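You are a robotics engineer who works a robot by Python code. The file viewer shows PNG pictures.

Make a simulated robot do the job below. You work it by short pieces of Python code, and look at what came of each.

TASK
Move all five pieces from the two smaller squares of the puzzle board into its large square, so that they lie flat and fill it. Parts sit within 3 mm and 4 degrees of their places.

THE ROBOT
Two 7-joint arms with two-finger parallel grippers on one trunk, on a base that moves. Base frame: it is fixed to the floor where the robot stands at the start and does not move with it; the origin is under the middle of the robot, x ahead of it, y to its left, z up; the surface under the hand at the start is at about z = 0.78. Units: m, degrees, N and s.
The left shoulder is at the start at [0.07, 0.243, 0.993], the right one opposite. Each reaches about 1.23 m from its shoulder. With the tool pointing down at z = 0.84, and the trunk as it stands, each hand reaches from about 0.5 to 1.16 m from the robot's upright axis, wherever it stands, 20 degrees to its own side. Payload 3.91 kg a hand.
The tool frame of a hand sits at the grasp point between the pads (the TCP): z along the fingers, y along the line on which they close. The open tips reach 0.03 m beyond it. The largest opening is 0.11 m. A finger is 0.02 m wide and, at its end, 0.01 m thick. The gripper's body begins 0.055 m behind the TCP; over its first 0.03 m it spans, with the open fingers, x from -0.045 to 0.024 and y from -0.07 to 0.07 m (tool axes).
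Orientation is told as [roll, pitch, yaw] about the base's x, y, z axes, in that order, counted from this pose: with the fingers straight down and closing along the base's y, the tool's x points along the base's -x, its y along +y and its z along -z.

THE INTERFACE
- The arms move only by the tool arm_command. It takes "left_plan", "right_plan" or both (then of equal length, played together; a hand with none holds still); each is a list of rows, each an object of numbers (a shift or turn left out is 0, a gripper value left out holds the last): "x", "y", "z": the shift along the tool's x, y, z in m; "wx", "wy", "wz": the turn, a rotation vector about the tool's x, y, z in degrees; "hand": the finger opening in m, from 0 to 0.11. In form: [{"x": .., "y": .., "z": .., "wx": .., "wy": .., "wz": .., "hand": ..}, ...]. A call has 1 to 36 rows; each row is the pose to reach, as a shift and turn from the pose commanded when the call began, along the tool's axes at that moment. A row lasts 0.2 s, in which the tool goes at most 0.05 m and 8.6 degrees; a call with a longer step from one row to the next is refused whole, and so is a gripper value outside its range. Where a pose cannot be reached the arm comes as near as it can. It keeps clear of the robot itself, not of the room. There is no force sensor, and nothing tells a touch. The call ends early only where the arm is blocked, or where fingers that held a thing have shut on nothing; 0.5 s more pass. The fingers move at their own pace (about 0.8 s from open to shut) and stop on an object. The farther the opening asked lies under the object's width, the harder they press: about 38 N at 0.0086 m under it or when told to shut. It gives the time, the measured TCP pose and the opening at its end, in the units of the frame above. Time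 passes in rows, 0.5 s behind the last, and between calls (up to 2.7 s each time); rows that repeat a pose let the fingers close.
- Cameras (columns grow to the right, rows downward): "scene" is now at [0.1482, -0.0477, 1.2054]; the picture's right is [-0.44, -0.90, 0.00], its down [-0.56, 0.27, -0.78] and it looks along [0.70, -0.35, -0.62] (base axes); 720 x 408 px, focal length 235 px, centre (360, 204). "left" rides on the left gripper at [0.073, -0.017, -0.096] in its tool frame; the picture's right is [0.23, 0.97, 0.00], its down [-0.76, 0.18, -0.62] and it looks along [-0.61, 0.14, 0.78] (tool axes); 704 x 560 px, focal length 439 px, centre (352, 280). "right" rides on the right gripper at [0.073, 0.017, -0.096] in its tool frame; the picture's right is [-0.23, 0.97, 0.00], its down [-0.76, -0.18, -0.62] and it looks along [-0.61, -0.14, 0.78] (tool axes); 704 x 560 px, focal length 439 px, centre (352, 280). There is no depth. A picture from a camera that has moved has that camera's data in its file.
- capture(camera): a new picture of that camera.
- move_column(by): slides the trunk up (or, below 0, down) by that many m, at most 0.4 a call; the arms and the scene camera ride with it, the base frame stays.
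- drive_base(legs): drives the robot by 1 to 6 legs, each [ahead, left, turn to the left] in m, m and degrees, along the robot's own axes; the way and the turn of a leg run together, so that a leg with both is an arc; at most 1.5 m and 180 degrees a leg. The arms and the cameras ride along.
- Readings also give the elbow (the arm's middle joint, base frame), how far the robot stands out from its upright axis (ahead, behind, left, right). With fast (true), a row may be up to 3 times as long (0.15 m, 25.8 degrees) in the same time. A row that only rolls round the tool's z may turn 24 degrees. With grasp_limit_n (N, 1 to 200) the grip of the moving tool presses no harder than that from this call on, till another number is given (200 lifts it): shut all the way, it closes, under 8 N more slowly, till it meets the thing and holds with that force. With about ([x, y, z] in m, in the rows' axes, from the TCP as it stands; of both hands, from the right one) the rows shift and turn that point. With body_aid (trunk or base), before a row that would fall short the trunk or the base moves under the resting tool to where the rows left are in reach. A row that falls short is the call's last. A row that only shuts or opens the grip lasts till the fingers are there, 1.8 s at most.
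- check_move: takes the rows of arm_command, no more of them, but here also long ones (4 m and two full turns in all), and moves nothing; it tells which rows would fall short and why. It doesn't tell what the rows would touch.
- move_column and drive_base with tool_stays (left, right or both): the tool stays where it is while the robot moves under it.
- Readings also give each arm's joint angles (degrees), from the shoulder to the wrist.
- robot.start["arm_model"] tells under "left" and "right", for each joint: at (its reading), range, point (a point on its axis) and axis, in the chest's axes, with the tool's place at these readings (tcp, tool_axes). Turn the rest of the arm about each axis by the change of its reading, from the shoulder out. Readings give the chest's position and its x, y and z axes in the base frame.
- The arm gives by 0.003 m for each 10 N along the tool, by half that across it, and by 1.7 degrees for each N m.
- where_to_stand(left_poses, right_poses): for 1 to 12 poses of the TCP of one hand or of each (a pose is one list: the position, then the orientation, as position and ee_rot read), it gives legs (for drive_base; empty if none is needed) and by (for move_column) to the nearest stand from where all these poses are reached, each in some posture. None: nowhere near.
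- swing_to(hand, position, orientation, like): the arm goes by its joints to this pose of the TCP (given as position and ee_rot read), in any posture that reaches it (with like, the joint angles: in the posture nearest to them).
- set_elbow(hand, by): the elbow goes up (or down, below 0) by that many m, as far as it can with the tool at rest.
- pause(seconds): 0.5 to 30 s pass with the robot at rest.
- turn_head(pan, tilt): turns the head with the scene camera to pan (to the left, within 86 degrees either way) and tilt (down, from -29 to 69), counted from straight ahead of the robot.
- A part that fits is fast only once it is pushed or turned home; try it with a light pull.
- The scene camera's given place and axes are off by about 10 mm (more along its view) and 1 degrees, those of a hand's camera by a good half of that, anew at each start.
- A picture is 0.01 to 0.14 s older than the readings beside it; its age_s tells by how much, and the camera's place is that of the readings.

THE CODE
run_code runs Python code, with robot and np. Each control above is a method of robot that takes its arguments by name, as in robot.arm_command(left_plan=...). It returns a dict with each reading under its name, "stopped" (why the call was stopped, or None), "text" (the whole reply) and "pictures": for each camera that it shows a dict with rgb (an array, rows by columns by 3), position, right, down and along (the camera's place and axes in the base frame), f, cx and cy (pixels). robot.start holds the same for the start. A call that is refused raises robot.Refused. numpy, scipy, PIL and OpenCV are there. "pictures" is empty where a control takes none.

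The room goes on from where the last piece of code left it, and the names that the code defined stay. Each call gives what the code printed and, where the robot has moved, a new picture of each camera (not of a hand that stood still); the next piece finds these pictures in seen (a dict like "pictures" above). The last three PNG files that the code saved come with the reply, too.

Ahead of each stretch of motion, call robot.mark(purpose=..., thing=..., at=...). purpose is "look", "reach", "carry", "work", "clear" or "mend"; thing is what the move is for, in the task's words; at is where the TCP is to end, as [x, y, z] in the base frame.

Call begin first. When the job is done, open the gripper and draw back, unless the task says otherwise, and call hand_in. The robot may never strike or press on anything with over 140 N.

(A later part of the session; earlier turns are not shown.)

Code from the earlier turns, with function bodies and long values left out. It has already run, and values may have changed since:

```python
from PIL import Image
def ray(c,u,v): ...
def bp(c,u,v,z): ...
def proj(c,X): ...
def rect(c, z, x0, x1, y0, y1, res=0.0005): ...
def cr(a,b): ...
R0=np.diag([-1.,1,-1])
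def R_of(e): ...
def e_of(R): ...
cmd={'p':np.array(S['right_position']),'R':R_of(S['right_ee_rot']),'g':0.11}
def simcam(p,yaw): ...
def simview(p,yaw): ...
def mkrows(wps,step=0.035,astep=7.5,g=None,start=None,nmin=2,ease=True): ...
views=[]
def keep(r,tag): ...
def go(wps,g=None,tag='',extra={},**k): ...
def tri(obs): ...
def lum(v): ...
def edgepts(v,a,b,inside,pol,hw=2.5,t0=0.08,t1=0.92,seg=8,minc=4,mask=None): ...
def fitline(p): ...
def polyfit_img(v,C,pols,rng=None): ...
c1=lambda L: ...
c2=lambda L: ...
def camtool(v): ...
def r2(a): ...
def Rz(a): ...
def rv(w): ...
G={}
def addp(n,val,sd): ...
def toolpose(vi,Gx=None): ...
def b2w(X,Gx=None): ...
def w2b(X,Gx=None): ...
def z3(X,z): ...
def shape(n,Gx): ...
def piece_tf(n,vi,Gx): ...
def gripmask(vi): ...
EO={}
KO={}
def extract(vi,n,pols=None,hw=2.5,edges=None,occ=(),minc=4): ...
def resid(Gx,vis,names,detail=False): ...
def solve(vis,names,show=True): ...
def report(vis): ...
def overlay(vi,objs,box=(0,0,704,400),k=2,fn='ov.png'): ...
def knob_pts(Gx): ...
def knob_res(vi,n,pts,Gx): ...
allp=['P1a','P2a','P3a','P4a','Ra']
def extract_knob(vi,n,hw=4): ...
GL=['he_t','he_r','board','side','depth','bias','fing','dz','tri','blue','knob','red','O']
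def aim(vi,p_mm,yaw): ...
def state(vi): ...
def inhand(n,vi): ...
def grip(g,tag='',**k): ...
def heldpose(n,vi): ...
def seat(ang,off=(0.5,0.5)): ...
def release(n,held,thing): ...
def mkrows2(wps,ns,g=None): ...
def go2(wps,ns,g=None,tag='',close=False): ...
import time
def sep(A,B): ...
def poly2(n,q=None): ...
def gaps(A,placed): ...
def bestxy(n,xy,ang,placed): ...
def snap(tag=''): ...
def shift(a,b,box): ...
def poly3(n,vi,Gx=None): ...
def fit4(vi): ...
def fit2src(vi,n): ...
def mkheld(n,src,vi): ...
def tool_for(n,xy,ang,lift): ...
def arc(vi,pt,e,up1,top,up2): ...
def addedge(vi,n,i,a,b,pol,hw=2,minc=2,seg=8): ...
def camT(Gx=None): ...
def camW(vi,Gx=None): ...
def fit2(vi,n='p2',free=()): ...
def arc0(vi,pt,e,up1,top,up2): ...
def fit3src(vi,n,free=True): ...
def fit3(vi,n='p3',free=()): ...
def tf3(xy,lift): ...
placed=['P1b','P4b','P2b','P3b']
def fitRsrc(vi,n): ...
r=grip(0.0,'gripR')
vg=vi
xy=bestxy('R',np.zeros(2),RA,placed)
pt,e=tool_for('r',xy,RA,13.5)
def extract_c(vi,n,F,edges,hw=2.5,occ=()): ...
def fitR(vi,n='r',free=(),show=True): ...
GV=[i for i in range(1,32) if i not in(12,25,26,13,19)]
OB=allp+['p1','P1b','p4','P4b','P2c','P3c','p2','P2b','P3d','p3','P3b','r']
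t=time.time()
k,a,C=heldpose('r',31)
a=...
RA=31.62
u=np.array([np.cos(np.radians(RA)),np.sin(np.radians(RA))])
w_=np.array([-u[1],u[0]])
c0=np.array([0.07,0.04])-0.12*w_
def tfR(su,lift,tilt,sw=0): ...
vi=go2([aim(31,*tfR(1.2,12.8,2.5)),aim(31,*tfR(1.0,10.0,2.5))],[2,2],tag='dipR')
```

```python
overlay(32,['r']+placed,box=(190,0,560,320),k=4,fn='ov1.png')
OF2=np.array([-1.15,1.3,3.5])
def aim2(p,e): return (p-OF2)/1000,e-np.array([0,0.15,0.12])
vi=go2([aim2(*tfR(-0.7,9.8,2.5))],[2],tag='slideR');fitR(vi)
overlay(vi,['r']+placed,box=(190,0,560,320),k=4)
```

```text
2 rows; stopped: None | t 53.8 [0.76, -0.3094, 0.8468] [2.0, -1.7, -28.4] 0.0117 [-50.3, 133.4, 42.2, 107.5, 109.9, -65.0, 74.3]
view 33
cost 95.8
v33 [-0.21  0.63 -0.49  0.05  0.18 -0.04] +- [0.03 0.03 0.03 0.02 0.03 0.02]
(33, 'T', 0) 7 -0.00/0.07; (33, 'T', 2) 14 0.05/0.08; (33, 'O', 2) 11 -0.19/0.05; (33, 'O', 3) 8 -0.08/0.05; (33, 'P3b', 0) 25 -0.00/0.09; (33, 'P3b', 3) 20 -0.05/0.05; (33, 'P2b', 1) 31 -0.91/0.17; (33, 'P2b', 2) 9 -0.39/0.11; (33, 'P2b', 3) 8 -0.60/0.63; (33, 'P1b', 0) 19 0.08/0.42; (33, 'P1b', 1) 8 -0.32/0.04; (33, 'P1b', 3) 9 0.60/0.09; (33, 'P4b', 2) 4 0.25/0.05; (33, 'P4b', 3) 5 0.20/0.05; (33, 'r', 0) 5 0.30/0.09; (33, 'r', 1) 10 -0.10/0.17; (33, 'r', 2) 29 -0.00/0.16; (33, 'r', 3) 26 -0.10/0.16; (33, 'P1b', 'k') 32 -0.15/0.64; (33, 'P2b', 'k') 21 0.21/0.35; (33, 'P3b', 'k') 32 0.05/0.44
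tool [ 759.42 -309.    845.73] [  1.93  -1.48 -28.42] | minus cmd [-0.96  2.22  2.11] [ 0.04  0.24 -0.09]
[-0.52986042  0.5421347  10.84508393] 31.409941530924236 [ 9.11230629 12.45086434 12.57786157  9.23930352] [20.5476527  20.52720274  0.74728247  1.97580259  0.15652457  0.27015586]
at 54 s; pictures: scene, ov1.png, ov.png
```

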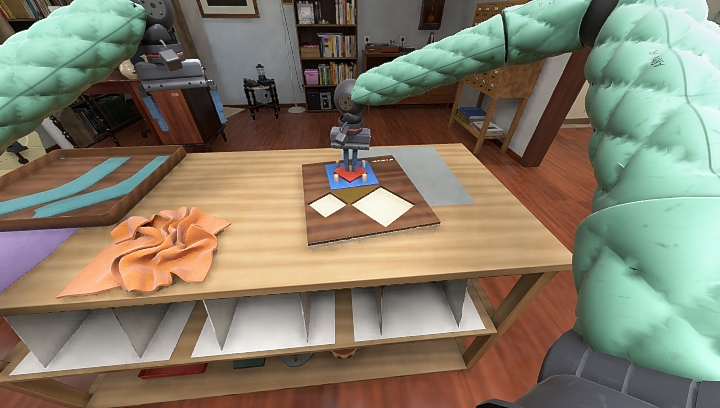

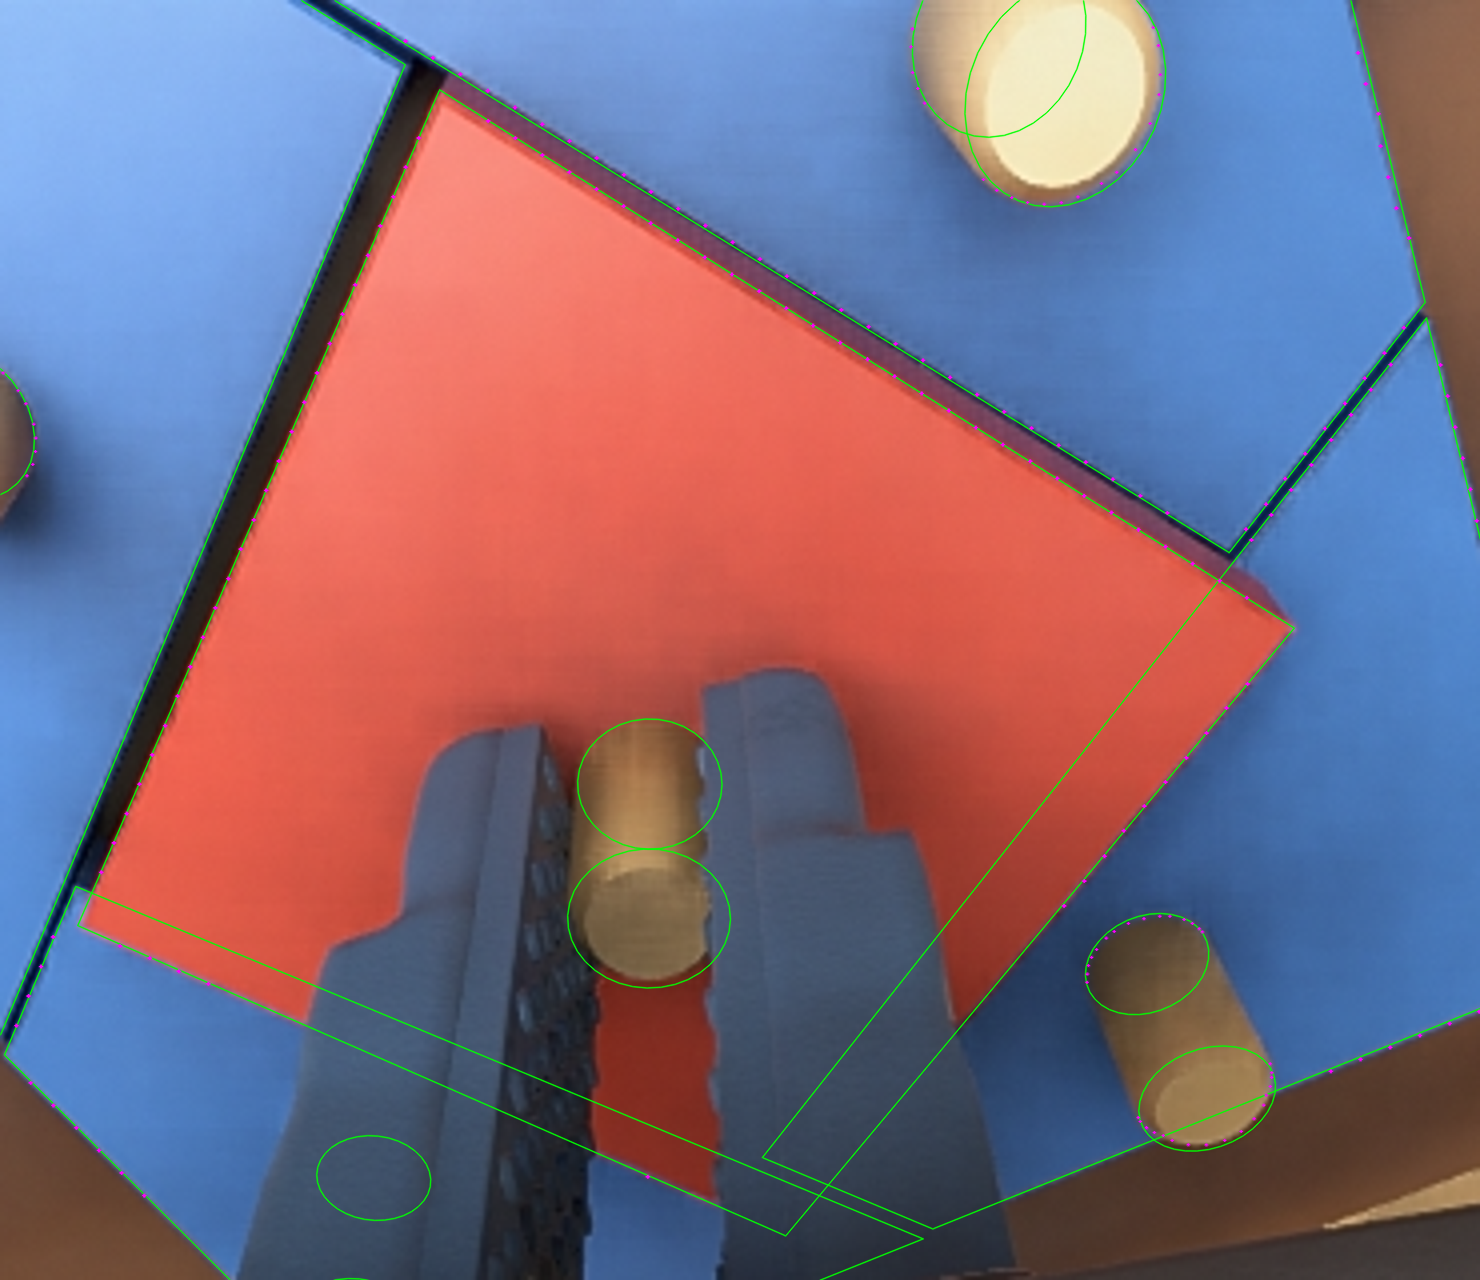

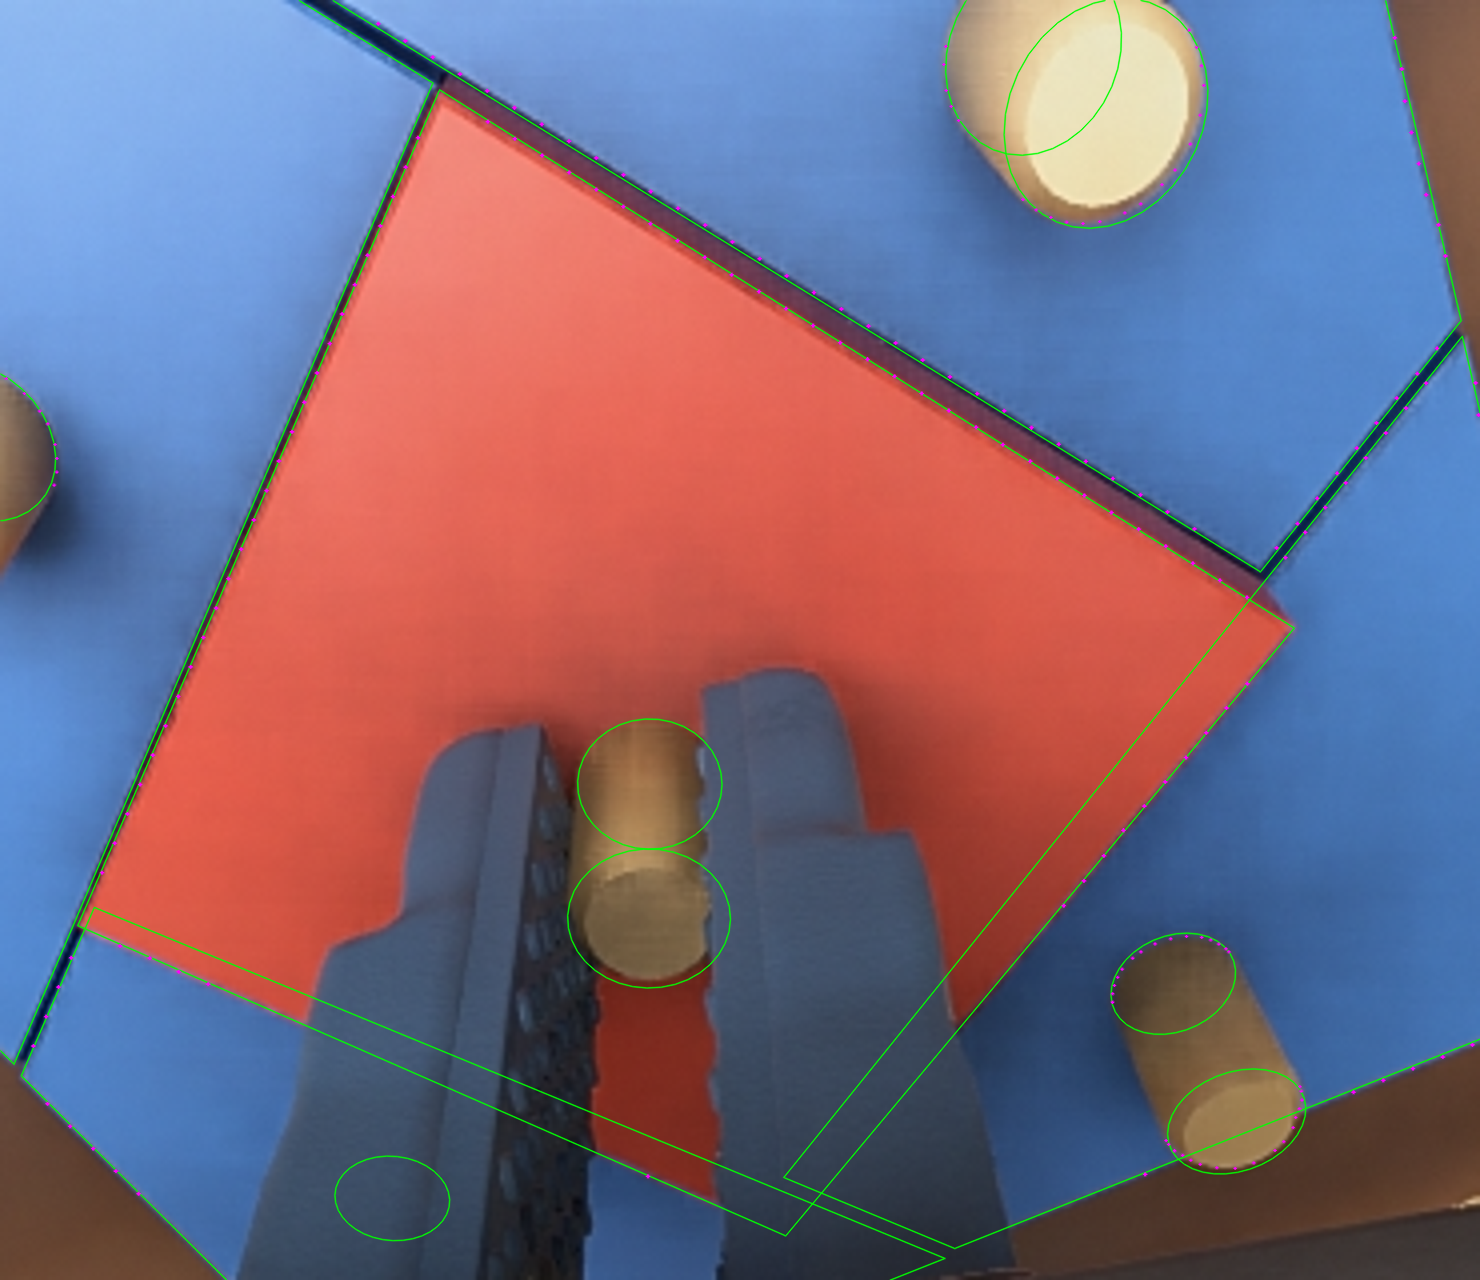

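```python
vi=go2([aim2(*tfR(-1.15,9.0,2.2,-0.2)),aim2(*tfR(-0.7,5,0.8,-0.2)),aim2(*tfR(-0.1,0.3,0,-0.1))],[1,2,2],tag='downR');fitR(vi)
print('held shift',shift(33,vi,(335,180,365,245)))
```

```text
5 rows; stopped: None | t 55.1 [0.7602, -0.3086, 0.8371] [0.3, -0.3, -28.4] 0.0117 [-51.2, 134.4, 42.0, 106.4, 111.0, -66.1, 73.7]
view 34
cost 121.2
v34 [ 0.21  1.    0.39  0.05  0.29 -0.09] +- [0.03 0.03 0.03 0.02 0.03 0.02]
(34, 'T', 0) 8 -0.08/0.10; (34, 'T', 2) 15 0.02/0.17; (34, 'O', 3) 6 -0.09/0.05; (34, 'P3b', 0) 26 0.27/0.05; (34, 'P3b', 3) 14 -0.47/0.90; (34, 'P2b', 1) 33 -1.15/0.29; (34, 'P2b', 2) 9 -0.60/0.08; (34, 'P2b', 3) 9 -1.16/0.69; (34, 'P1b', 0) 20 -0.02/0.37; (34, 'P1b', 1) 9 -0.30/0.08; (34, 'P1b', 3) 9 0.12/0.06; (34, 'P4b', 2) 5 0.14/0.09; (34, 'P4b', 3) 5 -0.01/0.04; (34, 'r', 0) 5 0.10/0.07; (34, 'r', 1) 10 -0.30/0.09; (34, 'r', 2) 29 0.10/0.18; (34, 'r', 3) 26 0.10/0.18; (34, 'P1b', 'k') 21 -0.20/0.38; (34, 'P2b', 'k') 22 0.15/0.45; (34, 'P3b', 'k') 32 -0.10/0.90
tool [ 761.11 -308.67  837.48] [ 1.600e-01  1.000e-02 -2.851e+01] | minus cmd [-1.33  1.95  3.31] [ 0.1   0.04 -0.2 ]
[-0.13484167  0.43653075  2.55259552] 31.30273243424846 [2.45921802 2.66562576 2.64597301 2.43956527] [20.93858813 20.63681745  0.35527461  1.60680258  0.38197306  0.44063638]
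held shift [0.24 0.23]
at 55 s; pictures: scene, right
```

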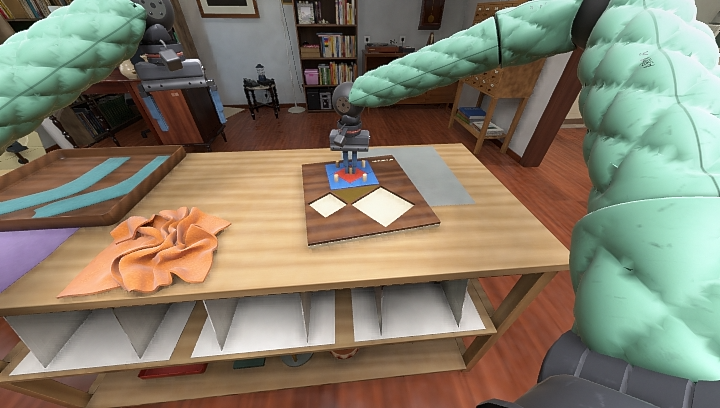

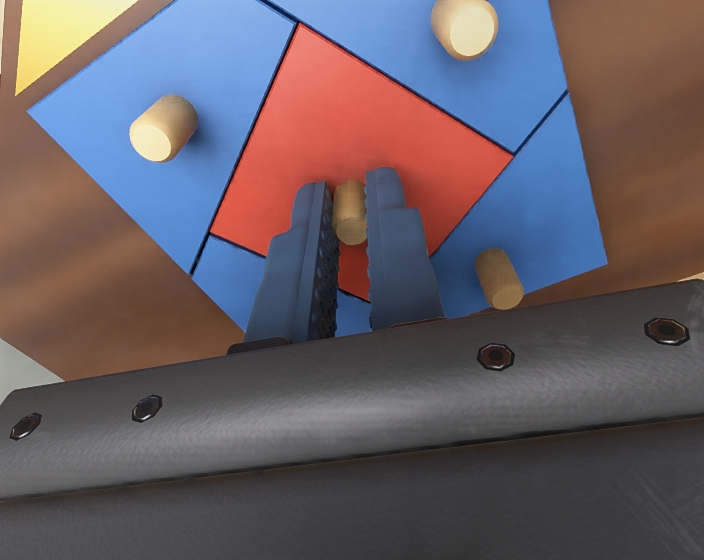

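```python
release('Rb','r','red square piece')
end=np.array([0.705,-0.295,0.98]);e=e_of(cmd['R'])
robot.mark(purpose='clear',thing='puzzle board',at=end.tolist())
rows,q=mkrows2([(cmd['p']+[0,0,0.032],e),(end,e)],[2,5])
for i,rw in enumerate(rows): rw['hand']=0.032 if i<3 else 0.11
r=robot.arm_command(right_plan=rows);cmd['p']=q[:3].copy();cmd['R']=R_of(q[3:]);print(r['stopped'],r['right_position'],r['right_finger_gap'])
keep(r,'final');vi=len(views)-1;toolpose(vi)
fin={'P1f':('P1b',180),'P4f':('P4b',90),'P2f':('P2b',-90),'P3f':('P3b',0),'Rf':('Rb',31.7)}
for n,(s,a) in fin.items():addp(n,G[s],[3,3,4])
for hw in(5,2.5,1.8):
    extract(vi,'T',hw=hw);extract(vi,'O',pols=[None,None,1,1],hw=hw)
    if hw<5:
        for n in fin:extract(vi,n,pols=[-1]*4,hw=hw,occ=[n]);extract_knob(vi,n)
    solve([vi],list(fin) if hw<5 else [],show=False)
for n,(s,a) in fin.items():print(n,'off (mm)',(G[n][:2]-(seat(a,(0.5,0.5)) if n[0]=='P' else 0)).round(2),'deg',round(G[n][2]-a,2))
report([vi])
C=proj(camW(vi),poly3('L',vi));x0,y0=(C.min(0)-25).astype(int);x1,y1=(C.max(0)+25).astype(int)
Image.fromarray(views[vi]['rgb']).crop((x0,y0,x1,y1)).resize(((x1-x0)*4,(y1-y0)*4),Image.BICUBIC).save('final.png')
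```

```text
stopped: None | t 55.7 [0.7615, -0.3081, 0.838] [0.4, -0.2, -28.4] 0.0317
view 35
None [0.7041, -0.2959, 0.9817] 0.1101
P1f off (mm) [0.21 0.35] deg -0.17
P4f off (mm) [0.5  0.06] deg -0.05
P2f off (mm) [-0.25  0.71] deg 0.08
P3f off (mm) [-0.21  0.47] deg -0.19
Rf off (mm) [-0.25  0.66] deg -0.24
(36, 'T', 0) 13 -0.00/0.05; (36, 'T', 2) 23 -0.01/0.08; (36, 'O', 2) 33 0.09/0.12; (36, 'O', 3) 32 0.00/0.09; (36, 'P1f', 1) 17 0.10/0.12; (36, 'P1f', 2) 3 0.01/0.05; (36, 'P1f', 3) 6 0.05/0.07; (36, 'P4f', 0) 10 0.20/0.03; (36, 'P4f', 1) 15 0.29/0.09; (36, 'P4f', 2) 3 0.09/0.05; (36, 'P4f', 3) 9 0.09/0.14; (36, 'P2f', 0) 11 0.08/0.15; (36, 'P2f', 1) 18 -0.01/0.12; (36, 'P2f', 2) 4 -0.01/0.00; (36, 'P2f', 3) 13 -0.00/0.17; (36, 'P3f', 0) 12 -0.06/0.16; (36, 'P3f', 1) 16 -0.09/0.10; (36, 'P3f', 2) 4 0.09/0.07; (36, 'P3f', 3) 13 -0.02/0.05; (36, 'Rf', 0) 11 -0.21/0.04; (36, 'Rf', 1) 12 -0.31/0.06; (36, 'Rf', 2) 13 -0.21/0.12; (36, 'Rf', 3) 13 -0.30/0.10; (36, 'P1f', 'k') 32 -0.11/0.15; (36, 'P4f', 'k') 32 -0.10/0.22; (36, 'P2f', 'k') 32 0.10/0.17; (36, 'P3f', 'k') 32 0.05/0.22; (36, 'Rf', 'k') 32 -0.10/0.24
at 58 s; pictures: scene, right, final.png
```

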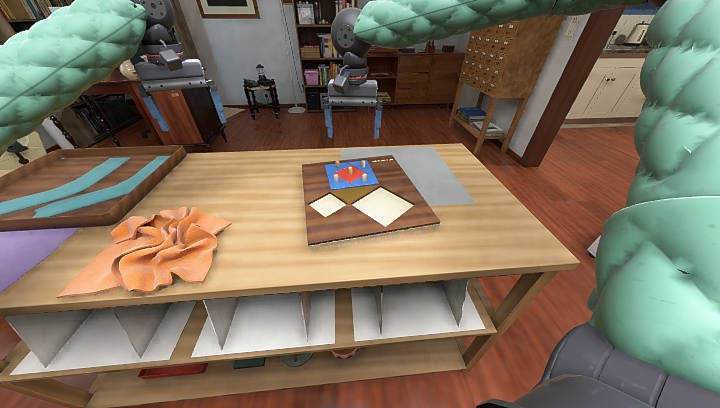

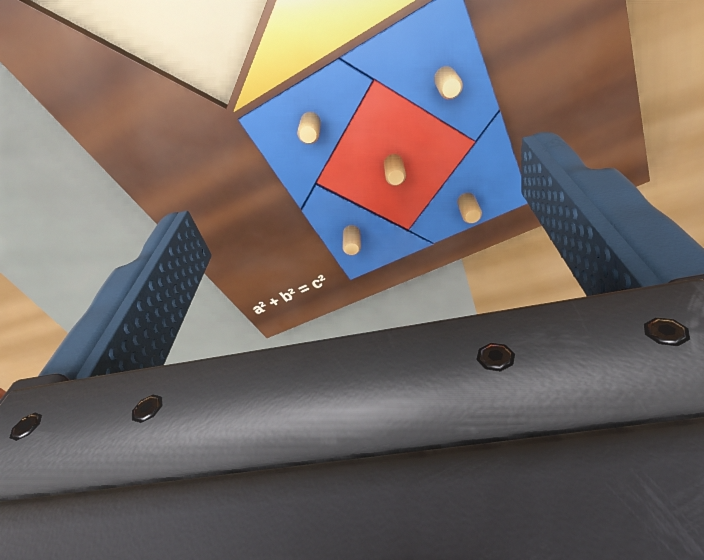

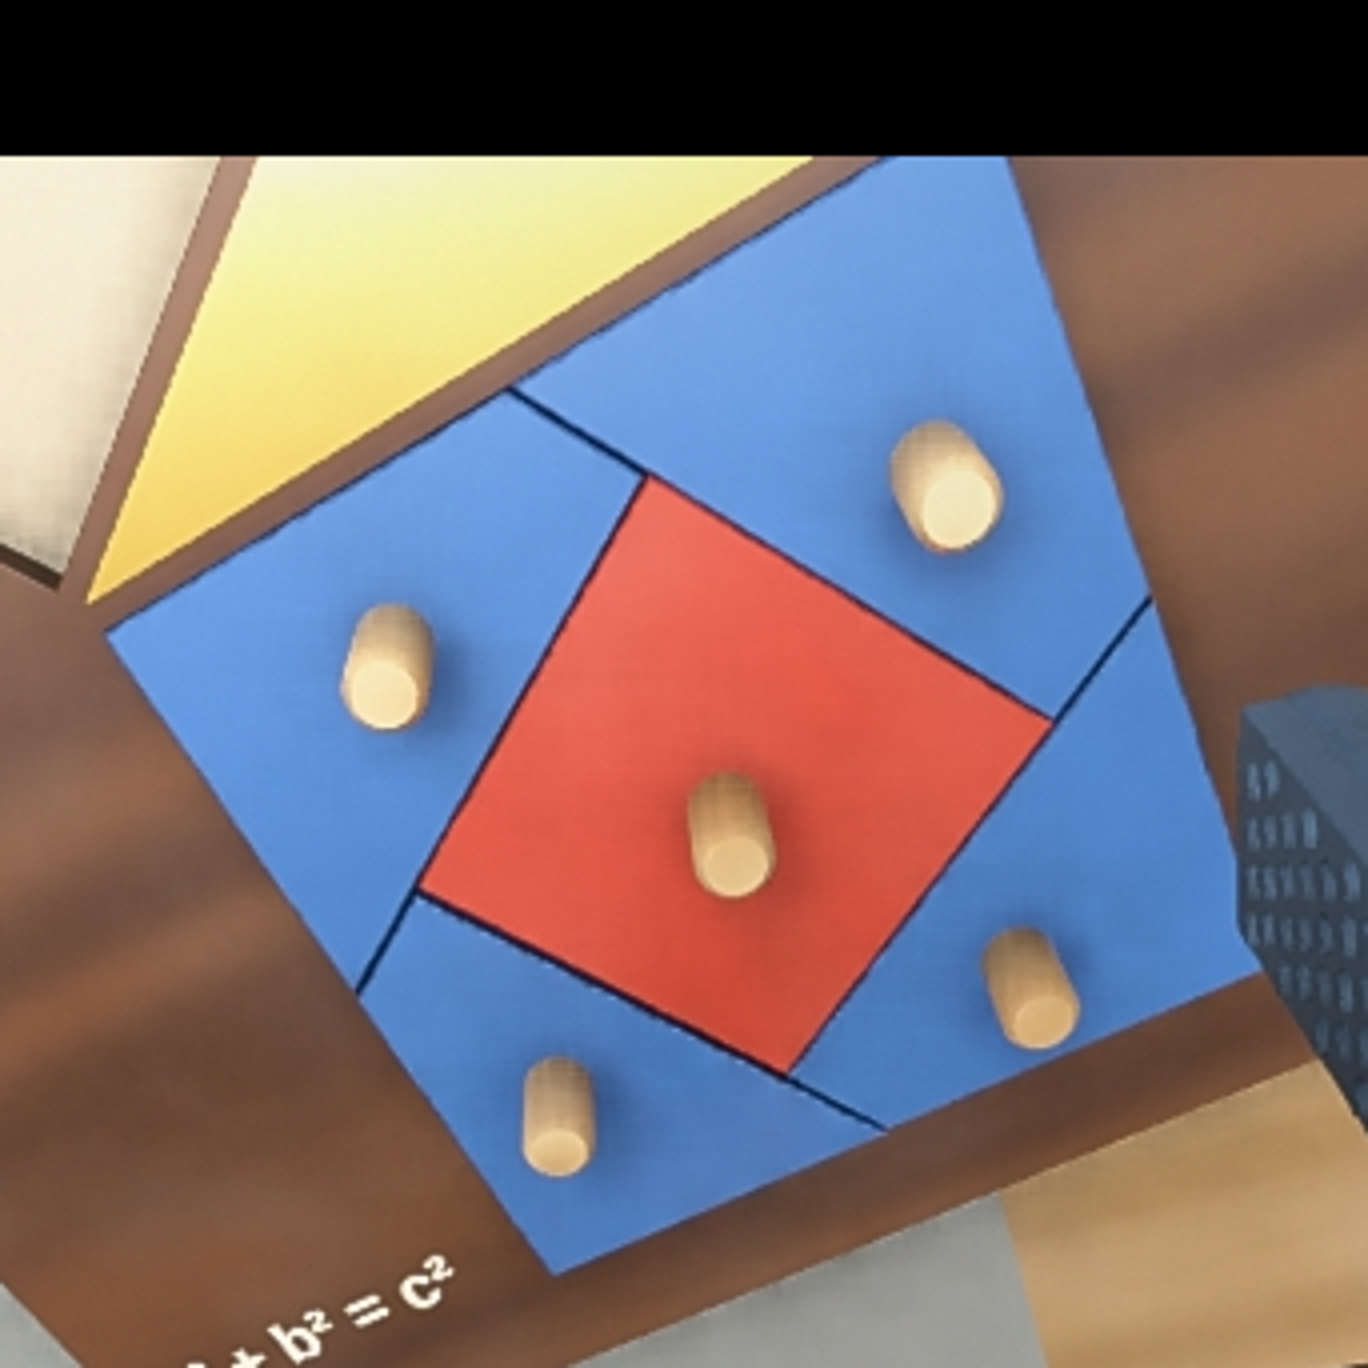

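Request:
hand_in()

```text
Handed in.
```

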